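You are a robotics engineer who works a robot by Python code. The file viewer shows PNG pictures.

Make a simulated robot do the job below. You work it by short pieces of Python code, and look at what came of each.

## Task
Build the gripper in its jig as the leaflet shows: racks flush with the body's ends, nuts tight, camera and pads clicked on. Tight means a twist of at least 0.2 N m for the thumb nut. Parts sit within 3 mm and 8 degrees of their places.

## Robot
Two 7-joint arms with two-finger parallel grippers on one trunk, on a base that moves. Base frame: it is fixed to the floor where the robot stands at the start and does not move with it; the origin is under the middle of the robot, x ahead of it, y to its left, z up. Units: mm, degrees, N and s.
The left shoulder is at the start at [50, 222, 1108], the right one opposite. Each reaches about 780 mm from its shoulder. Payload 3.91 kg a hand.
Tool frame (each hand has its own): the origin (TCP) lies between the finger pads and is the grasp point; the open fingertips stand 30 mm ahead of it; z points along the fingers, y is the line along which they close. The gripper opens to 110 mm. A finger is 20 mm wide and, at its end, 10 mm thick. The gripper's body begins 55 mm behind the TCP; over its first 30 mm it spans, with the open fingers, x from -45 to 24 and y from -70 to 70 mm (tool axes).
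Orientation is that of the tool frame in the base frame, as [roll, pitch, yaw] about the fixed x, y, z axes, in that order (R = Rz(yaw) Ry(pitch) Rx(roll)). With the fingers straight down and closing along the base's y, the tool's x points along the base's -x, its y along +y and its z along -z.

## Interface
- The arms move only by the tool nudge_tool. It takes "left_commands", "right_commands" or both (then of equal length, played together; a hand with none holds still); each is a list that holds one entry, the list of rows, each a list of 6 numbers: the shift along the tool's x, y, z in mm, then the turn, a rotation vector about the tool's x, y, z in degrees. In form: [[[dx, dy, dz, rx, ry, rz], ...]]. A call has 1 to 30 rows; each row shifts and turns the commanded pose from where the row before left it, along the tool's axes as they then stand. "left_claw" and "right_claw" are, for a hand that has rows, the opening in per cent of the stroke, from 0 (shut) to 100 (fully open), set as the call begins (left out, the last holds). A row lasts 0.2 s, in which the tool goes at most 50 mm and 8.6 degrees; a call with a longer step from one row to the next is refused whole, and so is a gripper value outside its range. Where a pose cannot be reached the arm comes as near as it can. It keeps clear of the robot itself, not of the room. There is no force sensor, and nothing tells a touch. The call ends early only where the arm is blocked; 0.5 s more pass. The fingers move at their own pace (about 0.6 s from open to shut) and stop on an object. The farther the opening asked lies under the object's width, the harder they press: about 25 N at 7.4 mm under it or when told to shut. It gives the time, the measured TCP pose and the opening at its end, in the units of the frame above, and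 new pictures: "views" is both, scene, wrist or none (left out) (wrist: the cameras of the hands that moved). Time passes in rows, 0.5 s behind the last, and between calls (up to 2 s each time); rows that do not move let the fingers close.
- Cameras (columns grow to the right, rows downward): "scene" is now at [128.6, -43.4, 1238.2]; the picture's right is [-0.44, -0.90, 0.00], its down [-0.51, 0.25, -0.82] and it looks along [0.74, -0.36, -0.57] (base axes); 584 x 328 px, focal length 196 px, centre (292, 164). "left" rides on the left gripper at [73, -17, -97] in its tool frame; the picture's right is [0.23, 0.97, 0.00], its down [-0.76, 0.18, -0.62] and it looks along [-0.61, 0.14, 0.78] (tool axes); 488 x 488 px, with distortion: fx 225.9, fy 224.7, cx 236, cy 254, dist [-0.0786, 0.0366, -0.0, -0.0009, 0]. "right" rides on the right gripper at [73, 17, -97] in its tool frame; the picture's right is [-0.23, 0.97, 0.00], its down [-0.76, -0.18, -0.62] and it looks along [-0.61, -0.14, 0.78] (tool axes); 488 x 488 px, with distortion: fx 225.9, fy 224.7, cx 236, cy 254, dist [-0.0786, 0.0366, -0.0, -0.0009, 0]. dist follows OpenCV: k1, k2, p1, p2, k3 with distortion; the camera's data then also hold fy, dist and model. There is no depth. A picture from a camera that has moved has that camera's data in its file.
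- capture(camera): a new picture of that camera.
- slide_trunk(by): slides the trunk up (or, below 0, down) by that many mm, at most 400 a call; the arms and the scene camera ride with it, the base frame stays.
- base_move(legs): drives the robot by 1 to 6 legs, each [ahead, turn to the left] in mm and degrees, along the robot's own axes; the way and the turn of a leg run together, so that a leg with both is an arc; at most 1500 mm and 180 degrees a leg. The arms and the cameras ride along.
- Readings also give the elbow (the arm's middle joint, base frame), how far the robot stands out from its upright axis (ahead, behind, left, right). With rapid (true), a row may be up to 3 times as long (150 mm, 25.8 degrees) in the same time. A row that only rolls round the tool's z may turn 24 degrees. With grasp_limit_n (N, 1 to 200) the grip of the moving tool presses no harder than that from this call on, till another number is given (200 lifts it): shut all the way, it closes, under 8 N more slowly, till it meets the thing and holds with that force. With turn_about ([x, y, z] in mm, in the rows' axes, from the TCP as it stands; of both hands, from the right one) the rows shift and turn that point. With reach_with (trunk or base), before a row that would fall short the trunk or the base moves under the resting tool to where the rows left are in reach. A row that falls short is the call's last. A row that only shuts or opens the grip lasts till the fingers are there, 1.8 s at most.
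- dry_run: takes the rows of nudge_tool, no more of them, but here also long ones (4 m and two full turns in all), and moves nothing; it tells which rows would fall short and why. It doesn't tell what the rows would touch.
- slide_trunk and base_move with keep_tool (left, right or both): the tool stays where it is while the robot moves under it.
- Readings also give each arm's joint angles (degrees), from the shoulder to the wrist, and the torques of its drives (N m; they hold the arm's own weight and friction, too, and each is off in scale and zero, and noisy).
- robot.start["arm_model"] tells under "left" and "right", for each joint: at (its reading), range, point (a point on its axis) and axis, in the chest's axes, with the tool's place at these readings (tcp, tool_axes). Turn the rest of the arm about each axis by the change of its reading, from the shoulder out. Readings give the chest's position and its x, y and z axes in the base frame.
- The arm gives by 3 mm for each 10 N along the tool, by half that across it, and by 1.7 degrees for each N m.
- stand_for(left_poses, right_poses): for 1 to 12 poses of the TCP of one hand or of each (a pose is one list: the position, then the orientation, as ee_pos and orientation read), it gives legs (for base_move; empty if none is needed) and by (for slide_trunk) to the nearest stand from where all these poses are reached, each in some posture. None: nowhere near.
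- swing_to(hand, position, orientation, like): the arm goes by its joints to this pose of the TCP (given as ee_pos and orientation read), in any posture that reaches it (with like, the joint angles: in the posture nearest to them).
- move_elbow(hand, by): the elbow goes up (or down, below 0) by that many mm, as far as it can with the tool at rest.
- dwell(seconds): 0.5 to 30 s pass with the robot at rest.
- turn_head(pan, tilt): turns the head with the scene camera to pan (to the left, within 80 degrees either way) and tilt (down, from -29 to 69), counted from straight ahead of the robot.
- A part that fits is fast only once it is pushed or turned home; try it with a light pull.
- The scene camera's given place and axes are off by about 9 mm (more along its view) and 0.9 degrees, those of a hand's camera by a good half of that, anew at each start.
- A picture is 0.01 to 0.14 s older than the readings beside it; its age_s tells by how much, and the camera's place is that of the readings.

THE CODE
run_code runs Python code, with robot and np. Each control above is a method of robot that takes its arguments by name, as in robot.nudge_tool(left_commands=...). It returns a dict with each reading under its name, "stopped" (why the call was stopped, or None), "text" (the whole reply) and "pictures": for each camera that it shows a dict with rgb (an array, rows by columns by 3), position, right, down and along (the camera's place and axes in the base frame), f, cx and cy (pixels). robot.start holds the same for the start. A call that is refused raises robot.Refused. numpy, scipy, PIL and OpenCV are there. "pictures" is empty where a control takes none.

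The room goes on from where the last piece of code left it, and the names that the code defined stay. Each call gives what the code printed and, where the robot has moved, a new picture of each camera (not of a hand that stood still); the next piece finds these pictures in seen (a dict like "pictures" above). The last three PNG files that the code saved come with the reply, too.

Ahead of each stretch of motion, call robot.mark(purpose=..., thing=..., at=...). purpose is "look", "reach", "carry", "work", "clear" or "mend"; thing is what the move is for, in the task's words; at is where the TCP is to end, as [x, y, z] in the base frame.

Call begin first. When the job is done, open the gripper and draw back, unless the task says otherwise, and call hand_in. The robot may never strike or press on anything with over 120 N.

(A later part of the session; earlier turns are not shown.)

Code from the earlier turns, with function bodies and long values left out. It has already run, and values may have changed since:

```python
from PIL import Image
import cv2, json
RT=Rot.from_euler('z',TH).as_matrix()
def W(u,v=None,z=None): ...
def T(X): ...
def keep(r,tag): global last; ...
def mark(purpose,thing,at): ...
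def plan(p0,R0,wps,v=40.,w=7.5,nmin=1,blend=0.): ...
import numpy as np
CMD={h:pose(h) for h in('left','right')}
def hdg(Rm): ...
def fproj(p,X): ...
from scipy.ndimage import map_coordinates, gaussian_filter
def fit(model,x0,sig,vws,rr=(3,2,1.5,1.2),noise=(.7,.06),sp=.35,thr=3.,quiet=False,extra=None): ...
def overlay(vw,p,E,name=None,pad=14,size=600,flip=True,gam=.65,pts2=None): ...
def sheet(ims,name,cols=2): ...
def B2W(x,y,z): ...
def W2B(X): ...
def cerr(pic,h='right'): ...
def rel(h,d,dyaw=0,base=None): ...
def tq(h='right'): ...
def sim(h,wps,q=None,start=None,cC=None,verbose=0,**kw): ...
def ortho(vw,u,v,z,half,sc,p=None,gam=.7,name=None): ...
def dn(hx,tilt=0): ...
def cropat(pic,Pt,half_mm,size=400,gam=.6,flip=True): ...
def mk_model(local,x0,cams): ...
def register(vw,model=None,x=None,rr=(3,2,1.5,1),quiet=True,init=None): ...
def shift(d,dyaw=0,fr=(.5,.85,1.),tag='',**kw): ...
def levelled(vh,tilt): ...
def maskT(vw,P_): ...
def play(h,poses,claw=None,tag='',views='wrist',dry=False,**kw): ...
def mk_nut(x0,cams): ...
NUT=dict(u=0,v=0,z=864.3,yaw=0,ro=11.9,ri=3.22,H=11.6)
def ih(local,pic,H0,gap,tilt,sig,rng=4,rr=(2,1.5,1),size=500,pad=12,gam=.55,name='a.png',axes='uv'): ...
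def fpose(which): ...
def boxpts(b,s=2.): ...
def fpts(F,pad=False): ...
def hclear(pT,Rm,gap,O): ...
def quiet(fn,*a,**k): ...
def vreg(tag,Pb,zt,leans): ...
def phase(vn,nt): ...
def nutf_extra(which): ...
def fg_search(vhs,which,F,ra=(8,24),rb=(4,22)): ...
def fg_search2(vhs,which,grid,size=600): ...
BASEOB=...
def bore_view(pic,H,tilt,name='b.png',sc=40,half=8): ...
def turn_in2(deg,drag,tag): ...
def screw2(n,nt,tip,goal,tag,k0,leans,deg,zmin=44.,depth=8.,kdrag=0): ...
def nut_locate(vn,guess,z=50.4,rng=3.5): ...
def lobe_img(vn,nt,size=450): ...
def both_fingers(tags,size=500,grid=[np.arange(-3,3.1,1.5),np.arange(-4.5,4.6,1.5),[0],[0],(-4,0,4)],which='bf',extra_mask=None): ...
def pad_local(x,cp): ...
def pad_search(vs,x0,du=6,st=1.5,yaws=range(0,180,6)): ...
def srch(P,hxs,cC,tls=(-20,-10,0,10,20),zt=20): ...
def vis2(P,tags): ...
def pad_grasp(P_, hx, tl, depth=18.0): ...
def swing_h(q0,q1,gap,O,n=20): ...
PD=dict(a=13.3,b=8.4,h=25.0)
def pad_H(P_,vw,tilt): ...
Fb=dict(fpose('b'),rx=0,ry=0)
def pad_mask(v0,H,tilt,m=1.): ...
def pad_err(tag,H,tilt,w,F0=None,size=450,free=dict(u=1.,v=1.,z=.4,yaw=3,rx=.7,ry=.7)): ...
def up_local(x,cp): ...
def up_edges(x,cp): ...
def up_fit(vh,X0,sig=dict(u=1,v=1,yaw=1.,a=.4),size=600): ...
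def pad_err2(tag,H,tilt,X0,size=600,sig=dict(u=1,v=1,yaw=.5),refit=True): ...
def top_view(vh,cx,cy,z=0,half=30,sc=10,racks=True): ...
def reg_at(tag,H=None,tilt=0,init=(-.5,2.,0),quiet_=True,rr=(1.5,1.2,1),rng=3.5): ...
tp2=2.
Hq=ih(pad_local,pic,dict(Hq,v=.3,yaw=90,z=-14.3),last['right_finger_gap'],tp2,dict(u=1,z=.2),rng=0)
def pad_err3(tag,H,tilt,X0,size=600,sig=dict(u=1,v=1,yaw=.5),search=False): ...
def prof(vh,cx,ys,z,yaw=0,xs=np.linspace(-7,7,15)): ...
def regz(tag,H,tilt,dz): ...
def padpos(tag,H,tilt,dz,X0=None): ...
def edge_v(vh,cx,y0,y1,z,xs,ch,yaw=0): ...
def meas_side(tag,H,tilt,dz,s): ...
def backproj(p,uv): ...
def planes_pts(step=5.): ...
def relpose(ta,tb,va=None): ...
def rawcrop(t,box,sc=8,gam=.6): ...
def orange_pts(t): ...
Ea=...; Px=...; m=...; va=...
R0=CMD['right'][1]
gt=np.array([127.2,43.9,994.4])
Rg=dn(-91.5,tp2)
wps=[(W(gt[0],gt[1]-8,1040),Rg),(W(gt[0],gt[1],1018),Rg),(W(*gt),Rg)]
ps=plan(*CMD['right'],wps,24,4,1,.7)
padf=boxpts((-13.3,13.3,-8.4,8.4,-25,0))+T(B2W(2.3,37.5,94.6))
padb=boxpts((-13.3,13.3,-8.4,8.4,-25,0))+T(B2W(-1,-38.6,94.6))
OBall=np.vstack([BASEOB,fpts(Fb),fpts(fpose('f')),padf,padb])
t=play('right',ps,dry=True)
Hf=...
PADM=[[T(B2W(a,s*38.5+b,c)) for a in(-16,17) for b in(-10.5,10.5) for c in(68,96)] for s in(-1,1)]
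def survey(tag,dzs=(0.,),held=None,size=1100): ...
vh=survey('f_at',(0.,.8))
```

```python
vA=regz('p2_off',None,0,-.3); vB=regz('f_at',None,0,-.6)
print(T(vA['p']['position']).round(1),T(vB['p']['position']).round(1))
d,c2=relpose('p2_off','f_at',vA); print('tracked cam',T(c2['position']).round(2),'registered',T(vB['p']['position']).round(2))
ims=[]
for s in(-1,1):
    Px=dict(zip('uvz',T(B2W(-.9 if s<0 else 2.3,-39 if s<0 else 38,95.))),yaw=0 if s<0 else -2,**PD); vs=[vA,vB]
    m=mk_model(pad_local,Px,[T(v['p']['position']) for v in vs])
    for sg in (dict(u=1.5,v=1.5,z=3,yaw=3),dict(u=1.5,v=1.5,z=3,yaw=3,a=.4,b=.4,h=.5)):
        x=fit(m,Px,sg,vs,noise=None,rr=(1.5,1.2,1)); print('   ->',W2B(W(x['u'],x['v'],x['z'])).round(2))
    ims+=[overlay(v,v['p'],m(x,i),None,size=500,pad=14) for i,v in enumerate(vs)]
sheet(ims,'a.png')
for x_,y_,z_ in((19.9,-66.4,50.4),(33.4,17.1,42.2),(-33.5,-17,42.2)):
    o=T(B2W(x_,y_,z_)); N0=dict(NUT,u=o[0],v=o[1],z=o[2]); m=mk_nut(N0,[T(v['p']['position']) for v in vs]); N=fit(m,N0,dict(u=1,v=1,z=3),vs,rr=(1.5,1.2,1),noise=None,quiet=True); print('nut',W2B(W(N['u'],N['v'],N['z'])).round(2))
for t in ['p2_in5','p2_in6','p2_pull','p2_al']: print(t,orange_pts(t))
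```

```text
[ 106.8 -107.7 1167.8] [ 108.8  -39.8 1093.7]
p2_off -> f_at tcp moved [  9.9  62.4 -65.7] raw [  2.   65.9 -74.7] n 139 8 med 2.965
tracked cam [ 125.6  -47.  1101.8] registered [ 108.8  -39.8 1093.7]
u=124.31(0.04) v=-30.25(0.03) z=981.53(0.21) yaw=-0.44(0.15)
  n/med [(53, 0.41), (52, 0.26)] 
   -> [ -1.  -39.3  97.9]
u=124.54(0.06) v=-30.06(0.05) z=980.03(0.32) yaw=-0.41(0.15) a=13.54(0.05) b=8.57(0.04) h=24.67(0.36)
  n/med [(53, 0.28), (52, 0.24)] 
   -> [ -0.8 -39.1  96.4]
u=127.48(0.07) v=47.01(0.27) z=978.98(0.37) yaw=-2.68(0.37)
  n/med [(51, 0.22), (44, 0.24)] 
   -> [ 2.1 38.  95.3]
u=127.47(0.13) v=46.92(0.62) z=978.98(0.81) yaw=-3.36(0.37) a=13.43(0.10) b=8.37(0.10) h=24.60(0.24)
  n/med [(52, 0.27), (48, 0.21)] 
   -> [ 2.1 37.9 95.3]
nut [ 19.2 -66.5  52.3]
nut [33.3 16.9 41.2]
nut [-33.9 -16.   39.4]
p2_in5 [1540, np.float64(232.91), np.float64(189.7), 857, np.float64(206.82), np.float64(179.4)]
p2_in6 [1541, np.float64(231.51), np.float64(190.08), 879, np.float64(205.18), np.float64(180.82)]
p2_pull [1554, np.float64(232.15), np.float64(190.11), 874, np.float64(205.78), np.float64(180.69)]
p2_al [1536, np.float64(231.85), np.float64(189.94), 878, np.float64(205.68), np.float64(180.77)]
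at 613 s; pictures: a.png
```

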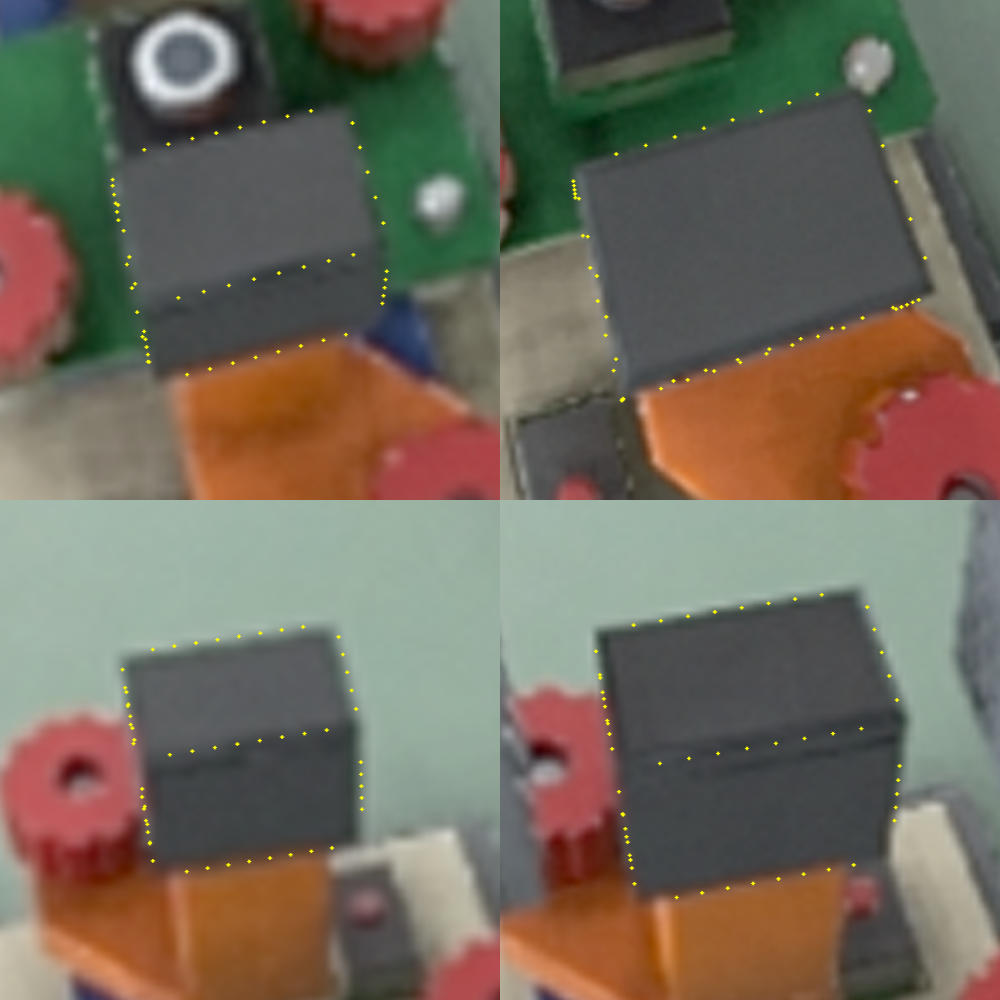

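```python
ps=[rel('right',[-1.6,0,0]),rel('right',[-2.4,0,0]),rel('right',[-2.4,0,0])]
pic=play('right',ps,claw=0,tag='f_grip')['pictures']['right']; cerr(pic); tq()
Hf=ih(pad_local,pic,dict(Hf,v=.3,yaw=90),last['right_finger_gap'],tp2,dict(u=1.,z=.15),rng=0,name=None)
vh=survey('f_grip',(0.,),held=Hf,size=800); relpose('f_at','f_grip')
```

```text
right t=614.0 T=[126.4  42.9 992.8] err=[ 1.6 -1.  -1.6] rot=[-0.2 -0.1  0.1] gap=26.5 elbow=[ 364.1  -82.2 1293.1] q=[-29, 105, 6, 88, 103, -67, 70] stop=None
  true-cmd [1.68, -0.5, 0.36] [-0.07, -0.17, 0.15]
  torques [6.78, 15.81, 4.86, -0.84, 0.45, 0.23, 0.03]
u=-3.09(0.13) z=-14.77(0.15)
  n/med [(23, 0.29)] 
reg [ 1.3 -0.6  0.   0.1] free [ 1.3 -0.6 -0.3  0. ]
  pad [ -2.8 -39.2  95.6] -0.4
  pad held [ 0.3 38.  96.3] -1.4
  nut [ 18.3 -67.2  50.5]
  nut [-20.   65.8  50.4]
  nut [33.3 16.6 42.2]
  nut [-33.5 -16.7  42.2]
f_at -> f_grip tcp moved [-3.4  0.2  0.5] raw [-1.3  0.9  1. ] n 131 8 med 0.041
at 614 s; pictures: scene, right, a.png
```

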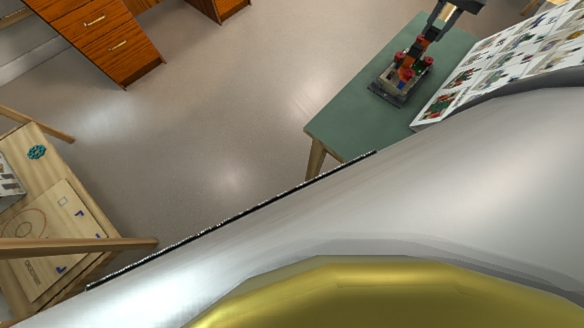

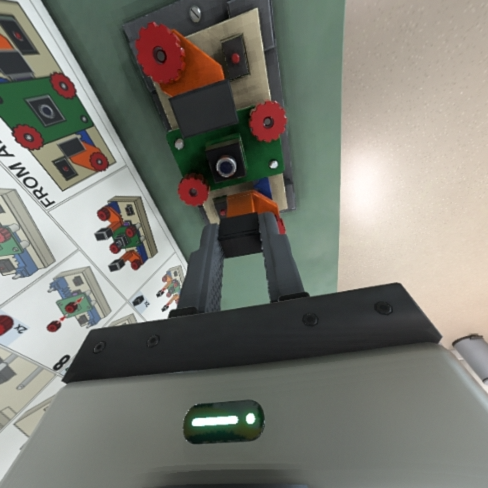

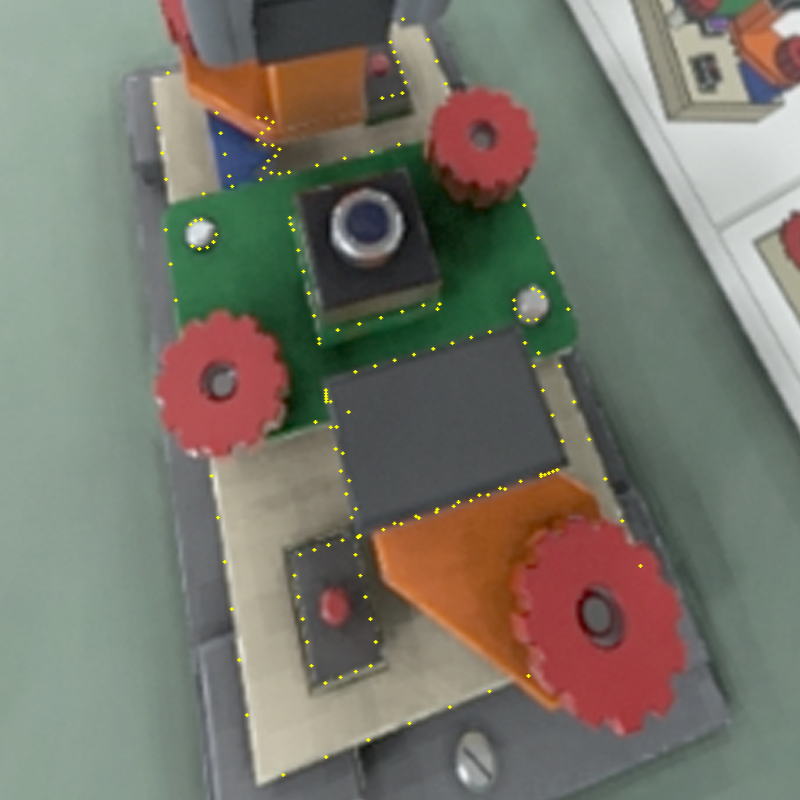

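```python
va=regz('f_at',None,0,-.6); vb=regz('f_grip',None,0,-.1)
def grid(im,c,half,sc,step=5):
    im=np.ascontiguousarray(im)
    for x in np.arange(np.ceil((c[0]-half)/step)*step,c[0]+half,step): cv2.line(im,(int((x-c[0]+half)*sc),0),(int((x-c[0]+half)*sc),8 if x%10 else 16),(255,255,0),1)
    return im
ims=[]
for v_ in(va,vb):
    im=ortho(v_,*T(B2W(-12,42,19.0)),24,13,gam=.6); im=np.ascontiguousarray(im); cv2.line(im,(int((-26.8+36)*13),0),(int((-26.8+36)*13),624),(255,0,255),1); ims.append(im)
for v_ in(va,vb): ims.append(ortho(v_,*T(B2W(0,0,24.9)),48,6.5,gam=.6))
sheet(ims,'a.png')
def edge_u(vh,y,x0,x1,z,ys,ch):
    xs=np.linspace(x0,x1,61); X=np.array([[B2W(x,y+b,z) for b in ys] for x in xs]); uv=fproj(vh['p'],X)-.5
    s=sum(c*map_coordinates(vh['raw']['rgb'][...,k].astype(float),[uv[...,1],uv[...,0]],order=1).mean(1) for k,c in enumerate(ch)); g_=np.gradient(s); j=np.argmax(g_); w=np.clip(g_-g_[j]*.5,0,None); w[abs(np.arange(61)-j)>12]=0; return (xs*w).sum()/w.sum()
for v_ in(va,vb):
    print('rack f outer edge',[round(edge_u(v_,y,-31,-22,19.,np.linspace(-1.5,1.5,4),[-1,0,1]),2) for y in(30,35,40,45)],
          'board edges',[round(edge_u(v_,y,-46,-37,24.9,np.linspace(-2,2,4),[-1,1,0]),2) for y in(8,20)],[round(edge_u(v_,y,46,37,24.9,np.linspace(-2,2,4),[-1,1,0]),2) for y in(-5,-20)],
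          'foot b inner edge',[round(edge_u(v_,y,-15,-7,33.,np.linspace(-1,1,4),[1,0,-1]),2) for y in(-50,-53)])
```

```text
rack f outer edge [np.float64(-26.63), np.float64(-26.63), np.float64(-26.65), np.float64(-26.63)] board edges [np.float64(-41.83), np.float64(-42.04)] [np.float64(41.73), np.float64(41.62)] foot b inner edge [np.float64(-11.6), np.float64(-11.63)]
rack f outer edge [np.float64(-27.41), np.float64(-27.6), np.float64(-27.71), np.float64(-27.69)] board edges [np.float64(-41.78), np.float64(-41.77)] [np.float64(42.02), np.float64(41.95)] foot b inner edge [np.float64(-12.24), np.float64(-12.08)]
at 614 s; pictures: a.png
```

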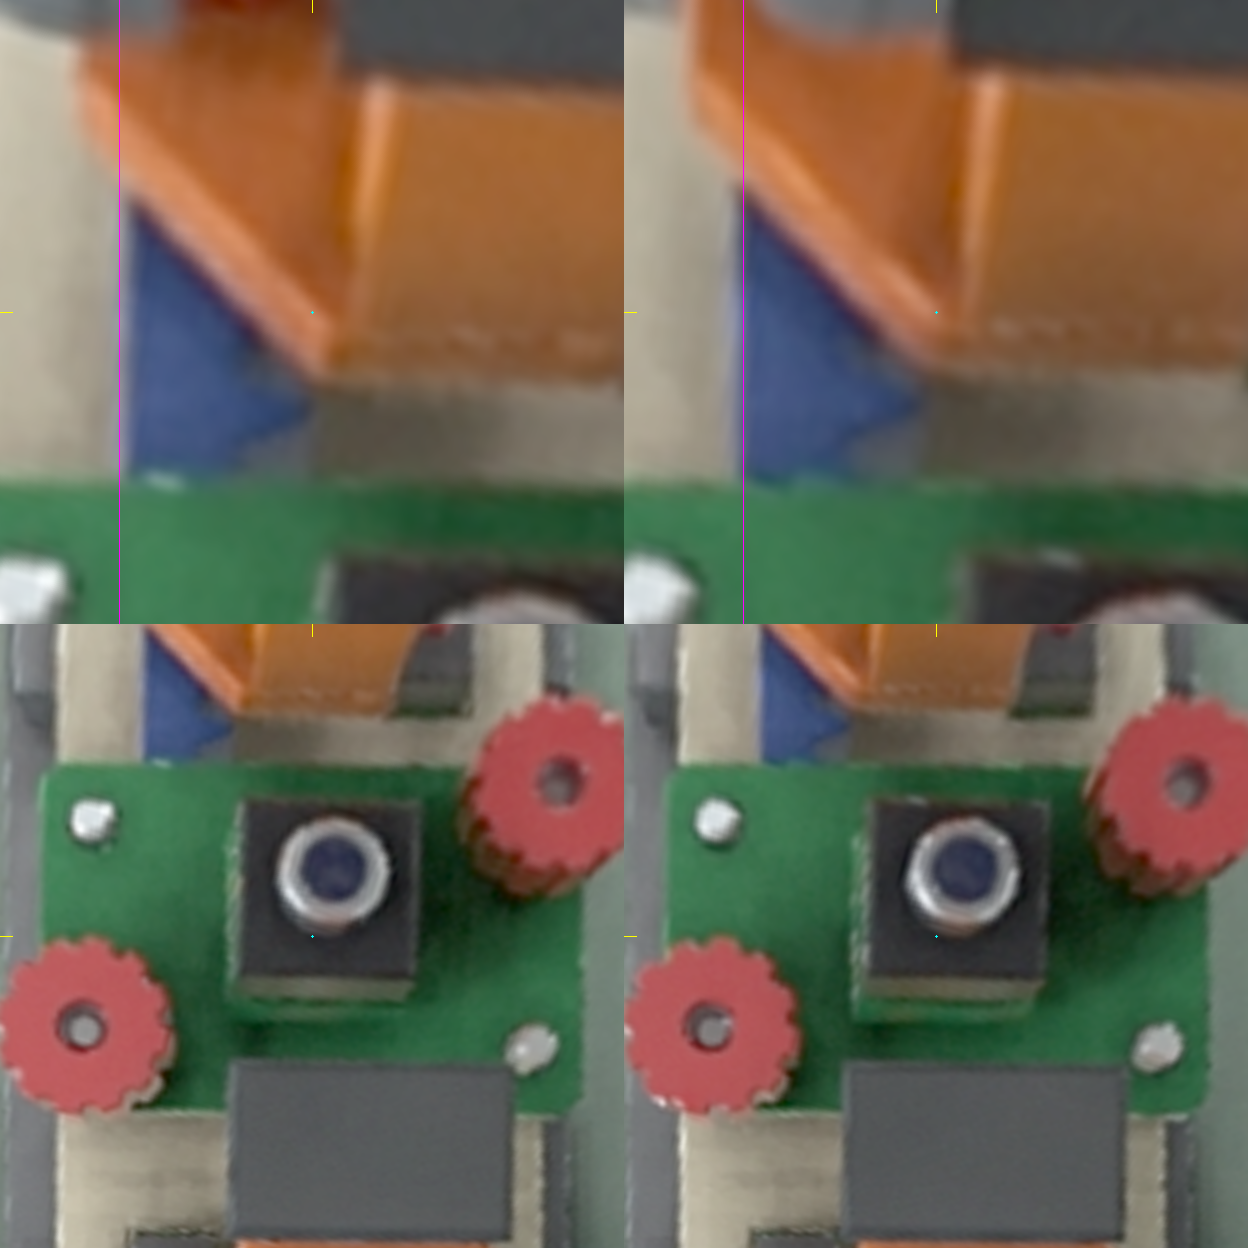

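```python
mark('work','rack',CMD['right'][0]+RT@[.7,1.2,0])
pic=shift([.7,1.2,0],0,fr=(.45,.85,1.),tag='f_al'); cerr(pic); tq()
vh=survey('f_al',(0.,),held=Hf,size=800); relpose('f_grip','f_al')
print('rack f outer edge',[round(edge_u(vh,y,-31,-22,19.,np.linspace(-1.5,1.5,4),[-1,0,1]),2) for y in(30,35,40,45)])
for v_ in (va,vb,vh): print('foot f inner end',round(edge_v(v_,0,26,37,27.3,np.linspace(-5,5,6),[1,0,-1]),2),'board far edge',round(edge_v(v_,20,23,31,24.9,np.linspace(-3,3,6),[1,-1,0]),2))
```

```text
right t=615.2 T=[125.4  44.6 994.5] err=[-0.1 -0.5  0.1] rot=[-0.3 -0.1  0.1] gap=26.5 elbow=[ 364.1  -82.2 1293.1] q=[-29, 105, 6, 88, 103, -67, 69] stop=None
  true-cmd [-0.6, -0.02, -1.31] [-0.16, -0.05, 0.24]
  torques [7.07, 15.68, 4.86, -1.51, 0.13, 0.29, -0.02]
reg [-0.4  0.5  0.   0.1] free [-0.3  0.4 -1.1  0.1]
  pad [ -2.9 -39.5  95.1] -0.5
  pad held [ 0.4 38.6 94.7] -1.4
  nut [ 18.1 -66.9  50.5]
  nut [-20.6  66.5  50.4]
  nut [32.8 15.6 42.2]
  nut [-33.  -17.3  42.2]
f_grip -> f_al tcp moved [-0.1  0.8  0.2] raw [-1.6  1.7 -1.7] n 126 7 med 0.038000000000000006
rack f outer edge [np.float64(-27.45), np.float64(-27.54), np.float64(-27.76), np.float64(-27.6)]
foot f inner end 32.82 board far edge 26.4
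foot f inner end 33.63 board far edge 26.66
foot f inner end 33.23 board far edge 25.52
at 615 s; pictures: scene, a.png
```

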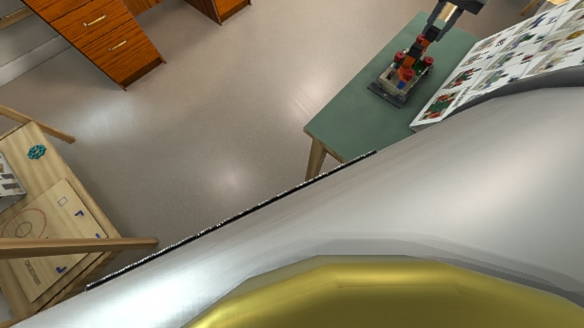

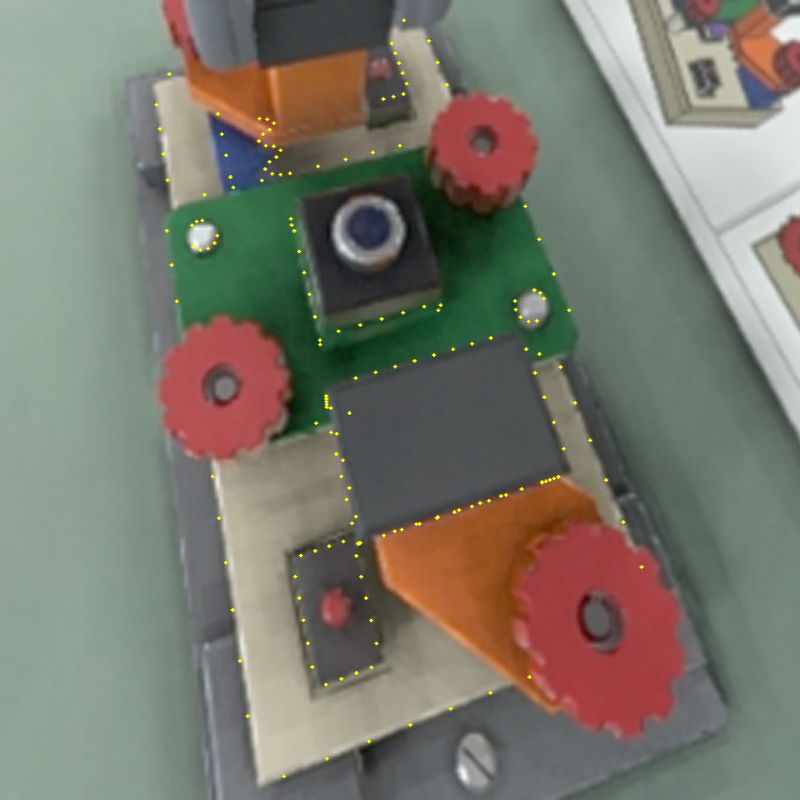

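```python
pic=shift([1.0,0,0],0,fr=(.6,1.),tag='f_al2'); cerr(pic); tq()
vh=survey('f_al2',(-.5,),held=Hf,size=800); relpose('f_al','f_al2')
print('rack f outer edge',[round(edge_u(vh,y,-31,-22,19.,np.linspace(-1.5,1.5,4),[-1,0,1]),2) for y in(30,35,40,45)])
print('foot f inner end',round(edge_v(vh,0,26,37,27.3,np.linspace(-5,5,6),[1,0,-1]),2),'board far edge',round(edge_v(vh,20,23,31,24.9,np.linspace(-3,3,6),[1,-1,0]),2))
```

```text
right t=615.7 T=[125.7  46.  993.6] err=[-0.8  0.9 -0.8] rot=[-0.2  0.   0.1] gap=26.5 elbow=[ 365.6  -82.9 1289.7] q=[-28, 105, 5, 88, 103, -67, 69] stop=None
  true-cmd [-0.42, 1.69, -0.16] [-0.02, 0.06, 0.13]
  torques [7.67, 15.5, 4.5, -1.03, -0.09, 0.05, 0.04]
reg [ 0.6  1.1 -0.5  0.1] free [ 0.5  1.1 -0.4  0.1]
  pad [ -2.2 -39.4  96. ] -0.7
  pad held [ 0.6 39.8 96.3] -1.5
  nut [ 19.3 -67.1  50.3]
  nut [-20.5  69.   50.4]
  nut [33.  16.4 42.2]
  nut [-33.6 -16.9  42.2]
f_al -> f_al2 tcp moved [ 0.6  1.3 -0.1] raw [1.2 1.7 1.1] n 124 6 med 0.05500000000000001
rack f outer edge [np.float64(-27.38), np.float64(-27.57), np.float64(-27.68), np.float64(-27.89)]
foot f inner end 35.37 board far edge 26.48
at 616 s; pictures: scene, a.png
```

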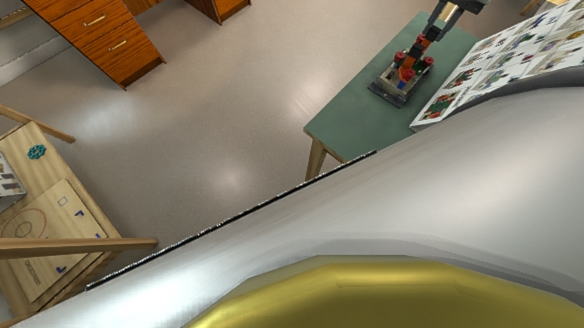

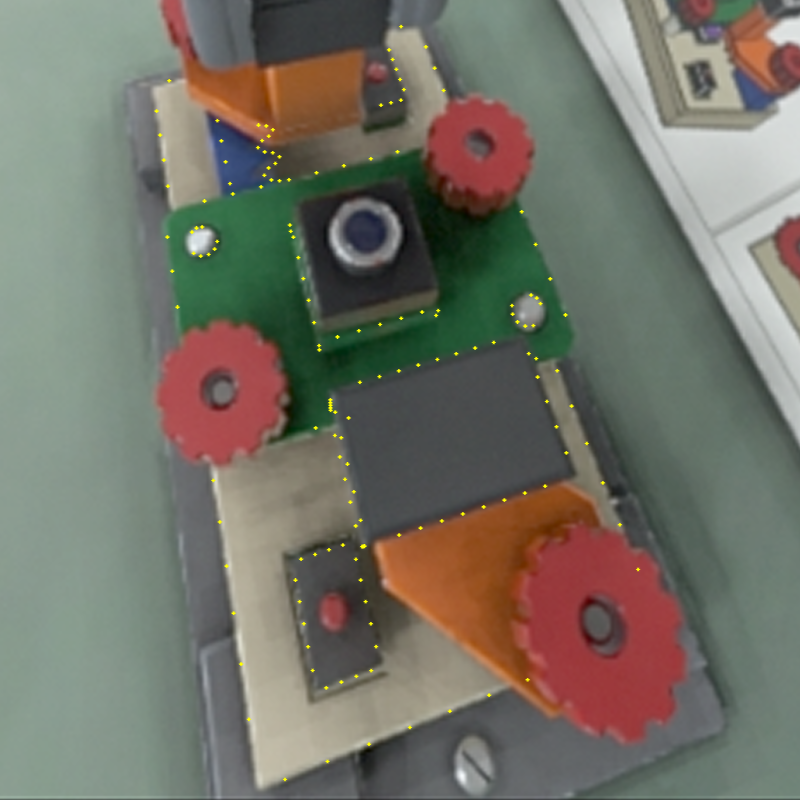

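```python
pic=shift([.8,-1.3,0],0,fr=(.6,1.),tag='f_al3'); cerr(pic); tq()
vh=survey('f_al3',(-.5,),held=Hf,size=800); relpose('f_al2','f_al3')
print('rack f outer edge',[round(edge_u(vh,y,-31,-22,19.,np.linspace(-1.5,1.5,4),[-1,0,1]),2) for y in(30,35,40,45)])
print('foot f inner end',round(edge_v(vh,0,26,39,27.3,np.linspace(-5,5,6),[1,0,-1]),2),'board far edge',round(edge_v(vh,20,23,31,24.9,np.linspace(-3,3,6),[1,-1,0]),2))
```

```text
right t=616.3 T=[127.9  44.8 994.4] err=[0.6 1.  0. ] rot=[-0.2  0.1  0. ] gap=26.5 elbow=[ 367.3  -80.4 1289.2] q=[-28, 104, 5, 88, 103, -67, 70] stop=None
  true-cmd [-0.43, 1.22, -0.35] [0.08, 0.14, 0.1]
  torques [7.36, 15.32, 4.14, -1.1, -0.06, -0.09, 0.03]
reg [ 0.2  0.3 -0.5  0.1] free [ 0.2  0.3 -0.5  0.1]
  pad [ -3.2 -39.5  96. ] -0.7
  pad held [ 1.7 38.8 96.1] -1.5
  nut [ 18.7 -67.   50.4]
  nut [-19.6  67.8  50.4]
  nut [33.  16.4 42.2]
  nut [-33.6 -17.1  42.2]
f_al2 -> f_al3 tcp moved [ 1.  -1.  -0.2] raw [ 0.8 -1.8 -0.2] n 121 6 med 0.03
rack f outer edge [np.float64(-26.55), np.float64(-26.62), np.float64(-26.66), np.float64(-26.68)]
foot f inner end 34.34 board far edge 26.48
at 616 s; pictures: scene, a.png
```

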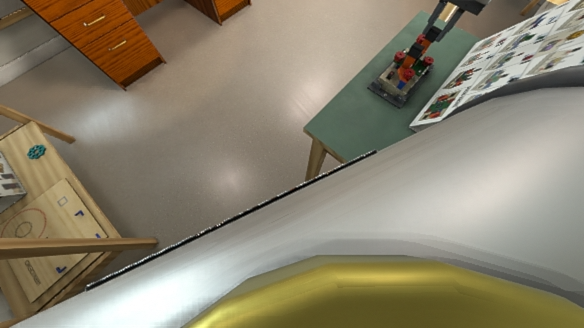

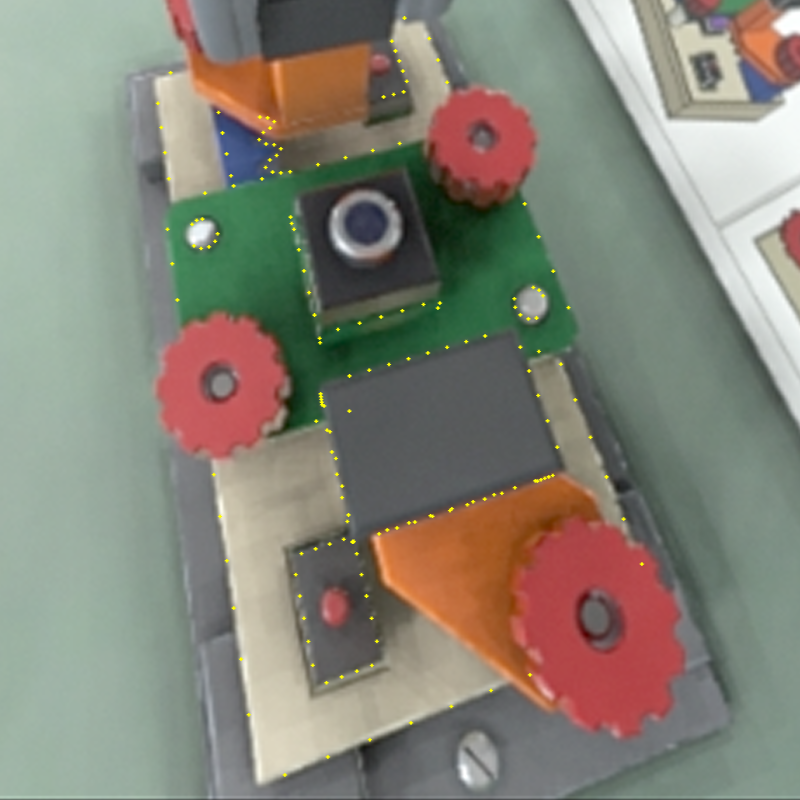

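```python
pic=shift([-1.2,0,0],0,fr=(.6,1.),tag='f_al4'); cerr(pic); tq()
vh=survey('f_al4',(-.5,),held=Hf,size=800); relpose('f_al3','f_al4')
print('rack f outer edge',[round(edge_u(vh,y,-31,-22,19.,np.linspace(-1.5,1.5,4),[-1,0,1]),2) for y in(30,35,40,45)])
print('foot f inner end',round(edge_v(vh,0,26,39,27.3,np.linspace(-5,5,6),[1,0,-1]),2),'board far edge',round(edge_v(vh,20,23,31,24.9,np.linspace(-3,3,6),[1,-1,0]),2))
```

```text
right t=616.9 T=[126.4  43.1 995.5] err=[ 0.3 -0.7  1.1] rot=[-0.2 -0.1  0.1] gap=26.5 elbow=[ 364.8  -83.4 1291.3] q=[-28, 105, 6, 88, 103, -67, 70] stop=None
  true-cmd [-0.54, 2.06, -0.24] [-0.08, 0.08, 0.05]
  torques [6.87, 16.2, 4.58, -1.24, 0.15, 0.18, 0.03]
reg [-0.2  1.3 -0.5 -0. ] free [-0.2  1.3 -0.5 -0.1]
  pad [ -2.9 -39.3  96. ] -1.2
  pad held [ 0.8 38.5 96.2] -1.4
  nut [ 18.5 -67.2  50.4]
  nut [-20.2  66.8  50.4]
  nut [33.3 16.6 42.2]
  nut [-33.4 -16.8  42.1]
f_al3 -> f_al4 tcp moved [-1.2 -0.5  0. ] raw [-1.3  0.8  0.1] n 129 7 med 0.031
rack f outer edge [np.float64(-27.22), np.float64(-27.37), np.float64(-27.5), np.float64(-27.59)]
foot f inner end 34.03 board far edge 26.6
at 617 s; pictures: scene, a.png
```

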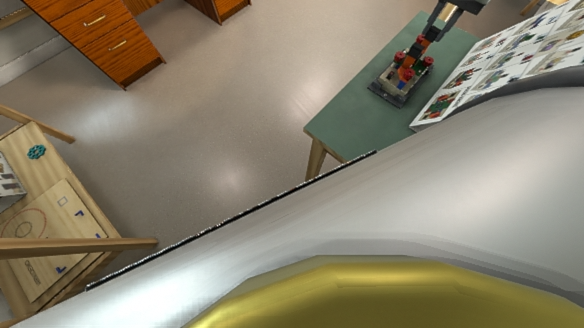

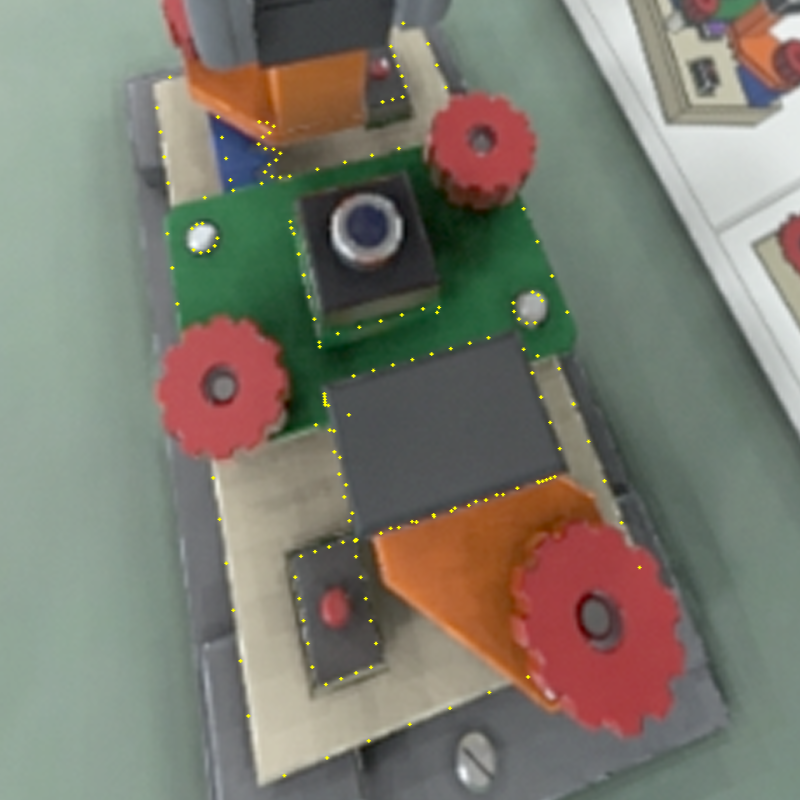

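```python
gt=np.array([125.6,-32.9,994.4]); Rg=dn(-91.0,tp2)
wps=[(W(*gt),Rg)]
sim('right',wps); ps=[CMD['right']]*2+plan(*CMD['right'],wps,24,4,1,0); print(len(ps))
padf=boxpts((-13.3,13.3,-8.4,8.4,-25,0))+T(B2W(1.5,38.7,94.6)); padb=boxpts((-13.3,13.3,-8.4,8.4,-25,0))+T(B2W(-3,-39.3,94.6))
OBall=np.vstack([BASEOB,fpts(Fb),fpts(fpose('f')),padf,padb]); print([round(float(hclear(T(p_)+[-.5,1,-.5],R_,48,OBall)),1) for p_,R_ in ps])
t=play('right',ps,dry=True)
if 'every row is in reach' in t:
    mark('mend','rack',W(*gt))
    pic=play('right',ps,claw=44,tag='b_at')['pictures']['right']; cerr(pic); tq()
    Hb=ih(pad_local,pic,dict(Hq,v=-2),48,tp2,dict(u=1.5,v=1.5,z=.7,yaw=2),rng=3,axes='vu',name='b.png')
    vv=regz('b_at',None,0,.3); tp,Rl=levelled(vv,tp2); print(regz.d.round(2),'pad b',W2B(W(*(tp+Rl@[Hb['u'],Hb['v'],Hb['z']]))).round(2),'finger centre',W2B(W(*(tp+Rl@[Hb['u'],.3,Hb['z']]))).round(2))
    print('rack b end',[round(edge_v(vv,x,-73,-80,0,np.linspace(-1.5,1.5,5),[1,0,-1]),2) for x in(16,22)],'body end',round(edge_v(vv,-5,-73,-78.5,0,np.linspace(-10,10,11),[-1,-1,-1]),2))
    sheet([cropat(pic,T(B2W(0,-15,50)),75,700),top_view(vv,12,-64,0,35,10)],'a.png',2)
```

```text
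sim: arm 105 hand 110 err 0.0 jm 40 elbow_u 389 sw 68 q [-10, 103, -9, 107, 95, -68, 85]
7
[9.6, 9.6, 9.8, 15.0, 13.5, 7.5, 7.4]
every row is in reach
right t=619.0 T=[124.  -34.5 995. ] err=[-1.6 -1.6  0.6] rot=[ 0.2 -0.1  0.2] gap=48.6 elbow=[ 386.1  -88.6 1298.9] q=[-11, 105, -9, 108, 97, -66, 86] stop=None
  true-cmd [-0.66, -0.1, 0.15] [0.06, 0.04, 0.08]
  torques [5.72, 14.69, 4.54, -0.99, 0.07, -0.09, -0.06]
u=-2.88(0.26) v=-2.05(0.06) z=-13.76(0.36) yaw=88.63(0.42)
  n/med [(49, 0.21)] 
[ 0.9  0.1  0.3 -0. ] pad b [ -3.3 -39.2  96.9] finger centre [ -0.9 -39.2  96.9]
rack b end [np.float64(-76.2), np.float64(-76.12)] body end -76.41
at 619 s; pictures: scene, right, b.png, a.png
```

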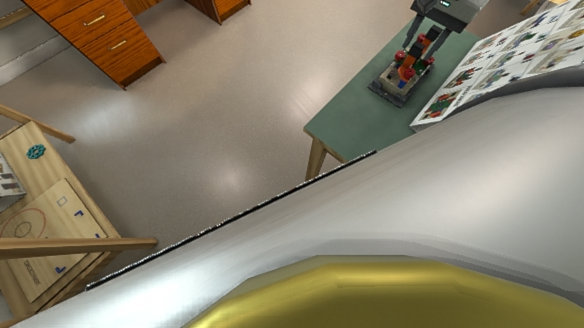

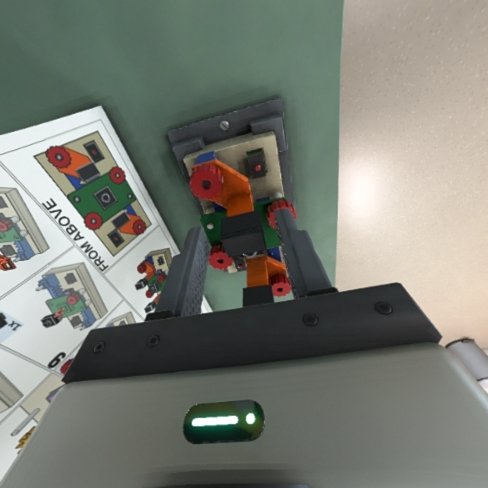

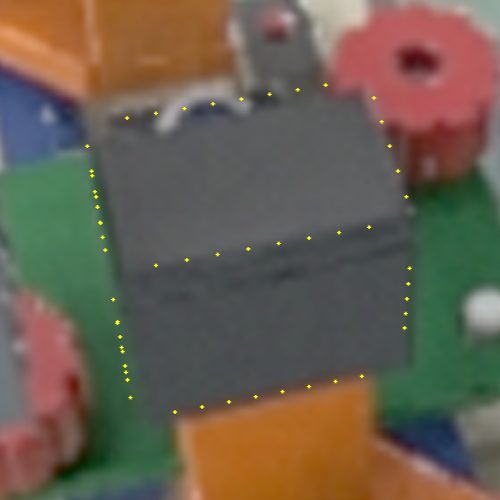

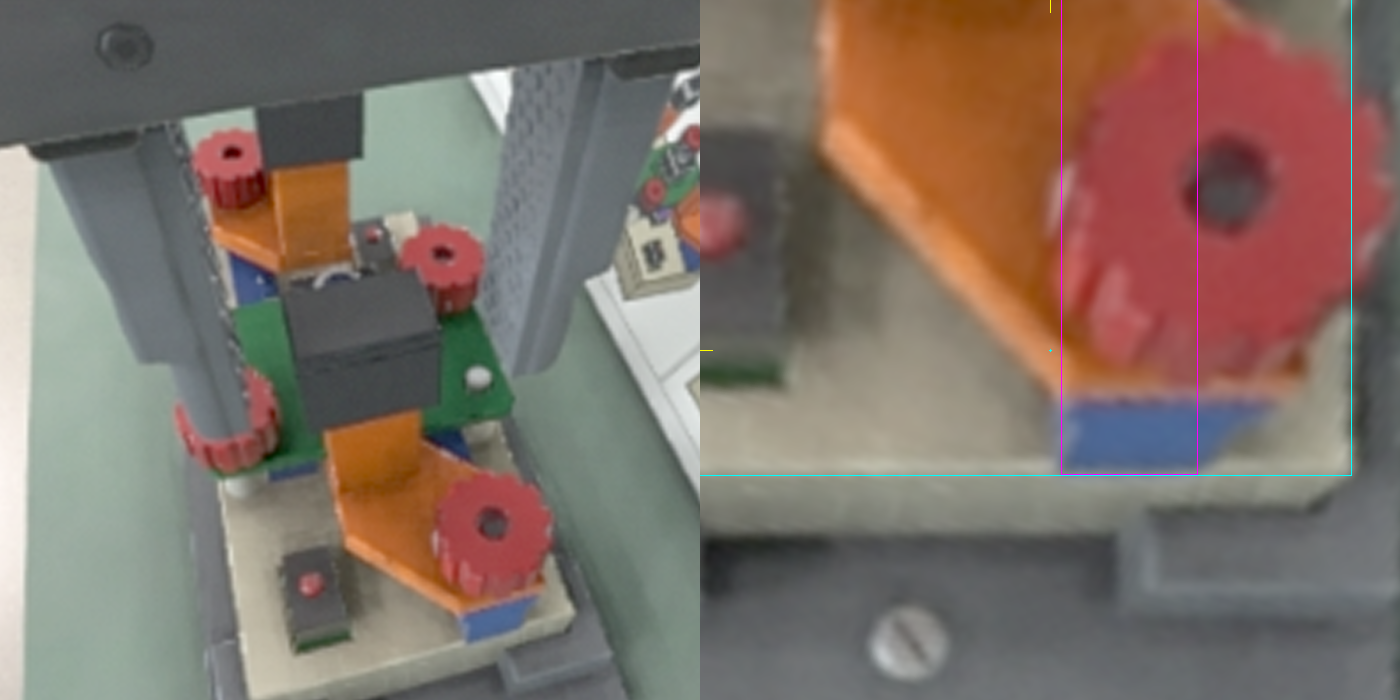

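```python
mark('work','rack',CMD['right'][0]+RT@[1.4,0,0])
ps=[CMD['right'],CMD['right'],rel('right',[.8,0,0],.5),rel('right',[1.4,0,0],.9)]
pic=play('right',ps,claw=0,tag='b_al')['pictures']['right']; cerr(pic); tq()
Hb=ih(pad_local,pic,dict(Hq,u=-3.2,z=-14.6),last['right_finger_gap'],tp2,dict(u=1.,z=.15),rng=0,name=None)
def b_report(tag,H=None,dz=.5):
    vv=regz(tag,H,tp2,dz); print('reg',regz.d.round(2))
    if H: tp,Rl=levelled(vv,tp2); print('pad b held',W2B(W(*(tp+Rl@[H['u'],H['v'],H['z']]))).round(2),round(np.degrees(np.arctan2(Rl[1,0],Rl[0,0]))+90,1))
    print('rack b end',[round(edge_v(vv,x,-73,-80,0,np.linspace(-1.5,1.5,5),[1,0,-1]),2) for x in(17,23)],'body end',round(edge_v(vv,-5,-73,-78.5,0,np.linspace(-10,10,11),[-1,-1,-1]),2),
          'rack b sides',round(edge_u(vv,-74.5,9,19,0,[0,-.5],[-1,0,1]),2),round(edge_u(vv,-74.8,34,24,0,[0,-.4],[-1,0,1]),2),'pad f right side',round(edge_u(vv,30.3,9,19,75,[0,.3],[0,1,0]),2),'pad f near edge',round(edge_v(vv,2,35,27,69.6,np.linspace(-3,5,9),[1,0,0]),2)); return vv
for t in('p2_al','b_at'): b_report(t,Hq if t=='p2_al' else None)
vv=b_report('b_al',Hb); relpose('b_at','b_al')
sheet([cropat(pic,T(B2W(0,-15,50)),75,700),top_view(vv,12,-64,0,35,10)],'a.png',2)
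```

```text
right t=620.4 T=[127.1 -32.4 995. ] err=[0.1 0.5 0.6] rot=[-0. -0. -0.] gap=26.5 elbow=[ 388.   -90.4 1300.1] q=[-10, 105, -11, 108, 97, -66, 84] stop=None
  true-cmd [0.19, 0.31, 0.2] [-0.09, 0.22, 0.09]
  torques [5.95, 16.11, 4.25, -0.51, 0.01, -0.09, -0.03]
u=-2.55(0.13) z=-14.61(0.15)
  n/med [(19, 0.61)] 
reg [ 0.5 -0.4  0.5  0. ]
pad b held [ -0.6 -39.1  95. ] -1.0
rack b end [np.float64(-76.28), np.float64(-76.32)] body end -76.4 rack b sides 12.71 27.77 pad f right side 15.19 pad f near edge 29.36
reg [ 0.9  0.   0.5 -0. ]
rack b end [np.float64(-76.14), np.float64(-76.1)] body end -76.4 rack b sides 12.93 28.19 pad f right side 14.05 pad f near edge 30.66
reg [ 1.  -0.4  0.5  0.1]
pad b held [  1.1 -38.7  95.8] -0.1
rack b end [np.float64(-75.65), np.float64(-75.61)] body end -76.38 rack b sides 14.24 29.46 pad f right side 13.81 pad f near edge 30.69
b_at -> b_al tcp moved [ 2.3  0.8 -0.1] raw [2.2 0.4 0.1] n 145 6 med 0.049
at 620 s; pictures: scene, right, a.png
```

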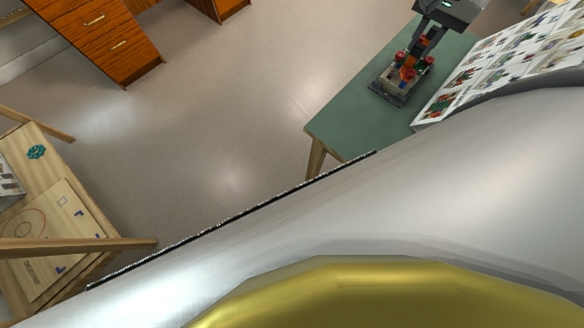

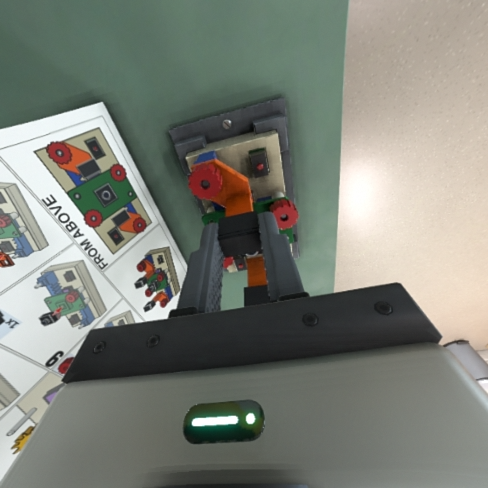

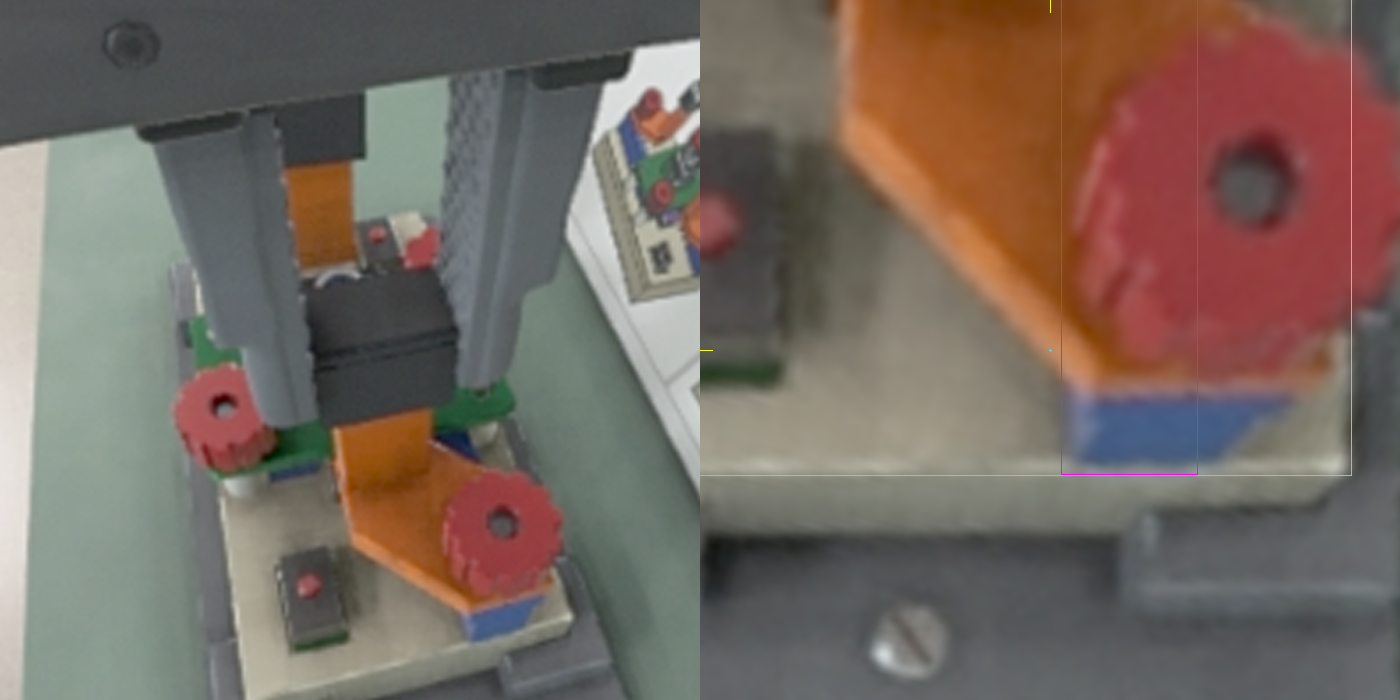

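```python
p0=T(CMD['right'][0]); R0=CMD['right'][1]
up=[(W(*(p0+[0,0,36])),R0),(W(*(p0+[4,-32,112])),R0)]
sim('right',up)
ps=[CMD['right']]*2+plan(*CMD['right'],up,26,4,1,.8); print(len(ps),[round(float(hclear(T(p_),R_,110,OBall))) for p_,R_ in ps])
t=play('right',ps,dry=True)
if 'every row is in reach' in t:
    mark('clear','pad',up[-1][0])
    pic=play('right',ps,claw=100,tag='final')['pictures']['right']; cerr(pic)
    vh=survey('final',(0.,.5),size=1000)
    print('rack b end',[round(edge_v(vh,x,-73,-80,0,np.linspace(-1.5,1.5,5),[1,0,-1]),2) for x in(17,23)])
    Image.fromarray(cropat(pic,T(B2W(0,-5,45)),105,1000)).save('b.png')
```

```text
sim: arm 119 hand 114 err 0.0 jm 30 elbow_u 408 sw 65 q [8, 117, -14, 114, 111, -75, 84]
8 [36, 36, 37, 41, 54, 72, 92, 102]
every row is in reach
right t=622.9 T=[ 131.   -65.5 1105.3] err=[-0.  -0.6 -1.1] rot=[ 0.1 -0.   0.1] gap=109.4 elbow=[ 407.1 -119.6 1360.8] q=[8, 117, -14, 114, 111, -75, 84] stop=None
  true-cmd [-0.23, -0.08, -0.94] [0.08, 0.13, 0.07]
reg [ 0.2 -0.9  0.  -0.1] free [ 0.1 -1.1  0.5 -0.1]
  pad [  1.  -37.9  94.8] 0.3
  pad [ 1.4 39.9 94.5] -1.3
  nut [ 21.4 -66.1  50.4]
  nut [-19.4  64.9  50.4]
  nut [33.  16.3 42.2]
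  nut [-33.1 -17.2  42.2]
reg [ 0.2 -1.1  0.5 -0.1] free [ 0.1 -1.1  0.5 -0.1]
  pad [  1.  -37.9  94.7] 0.3
  pad [ 1.4 39.7 94.5] -1.5
  nut [ 21.4 -66.1  50.4]
  nut [-19.4  64.5  50.4]
  nut [33.  16.1 42.2]
  nut [-33.1 -17.2  42.2]
rack b end [np.float64(-75.21), np.float64(-75.33)]
at 623 s; pictures: scene, right, a.png, b.png
```

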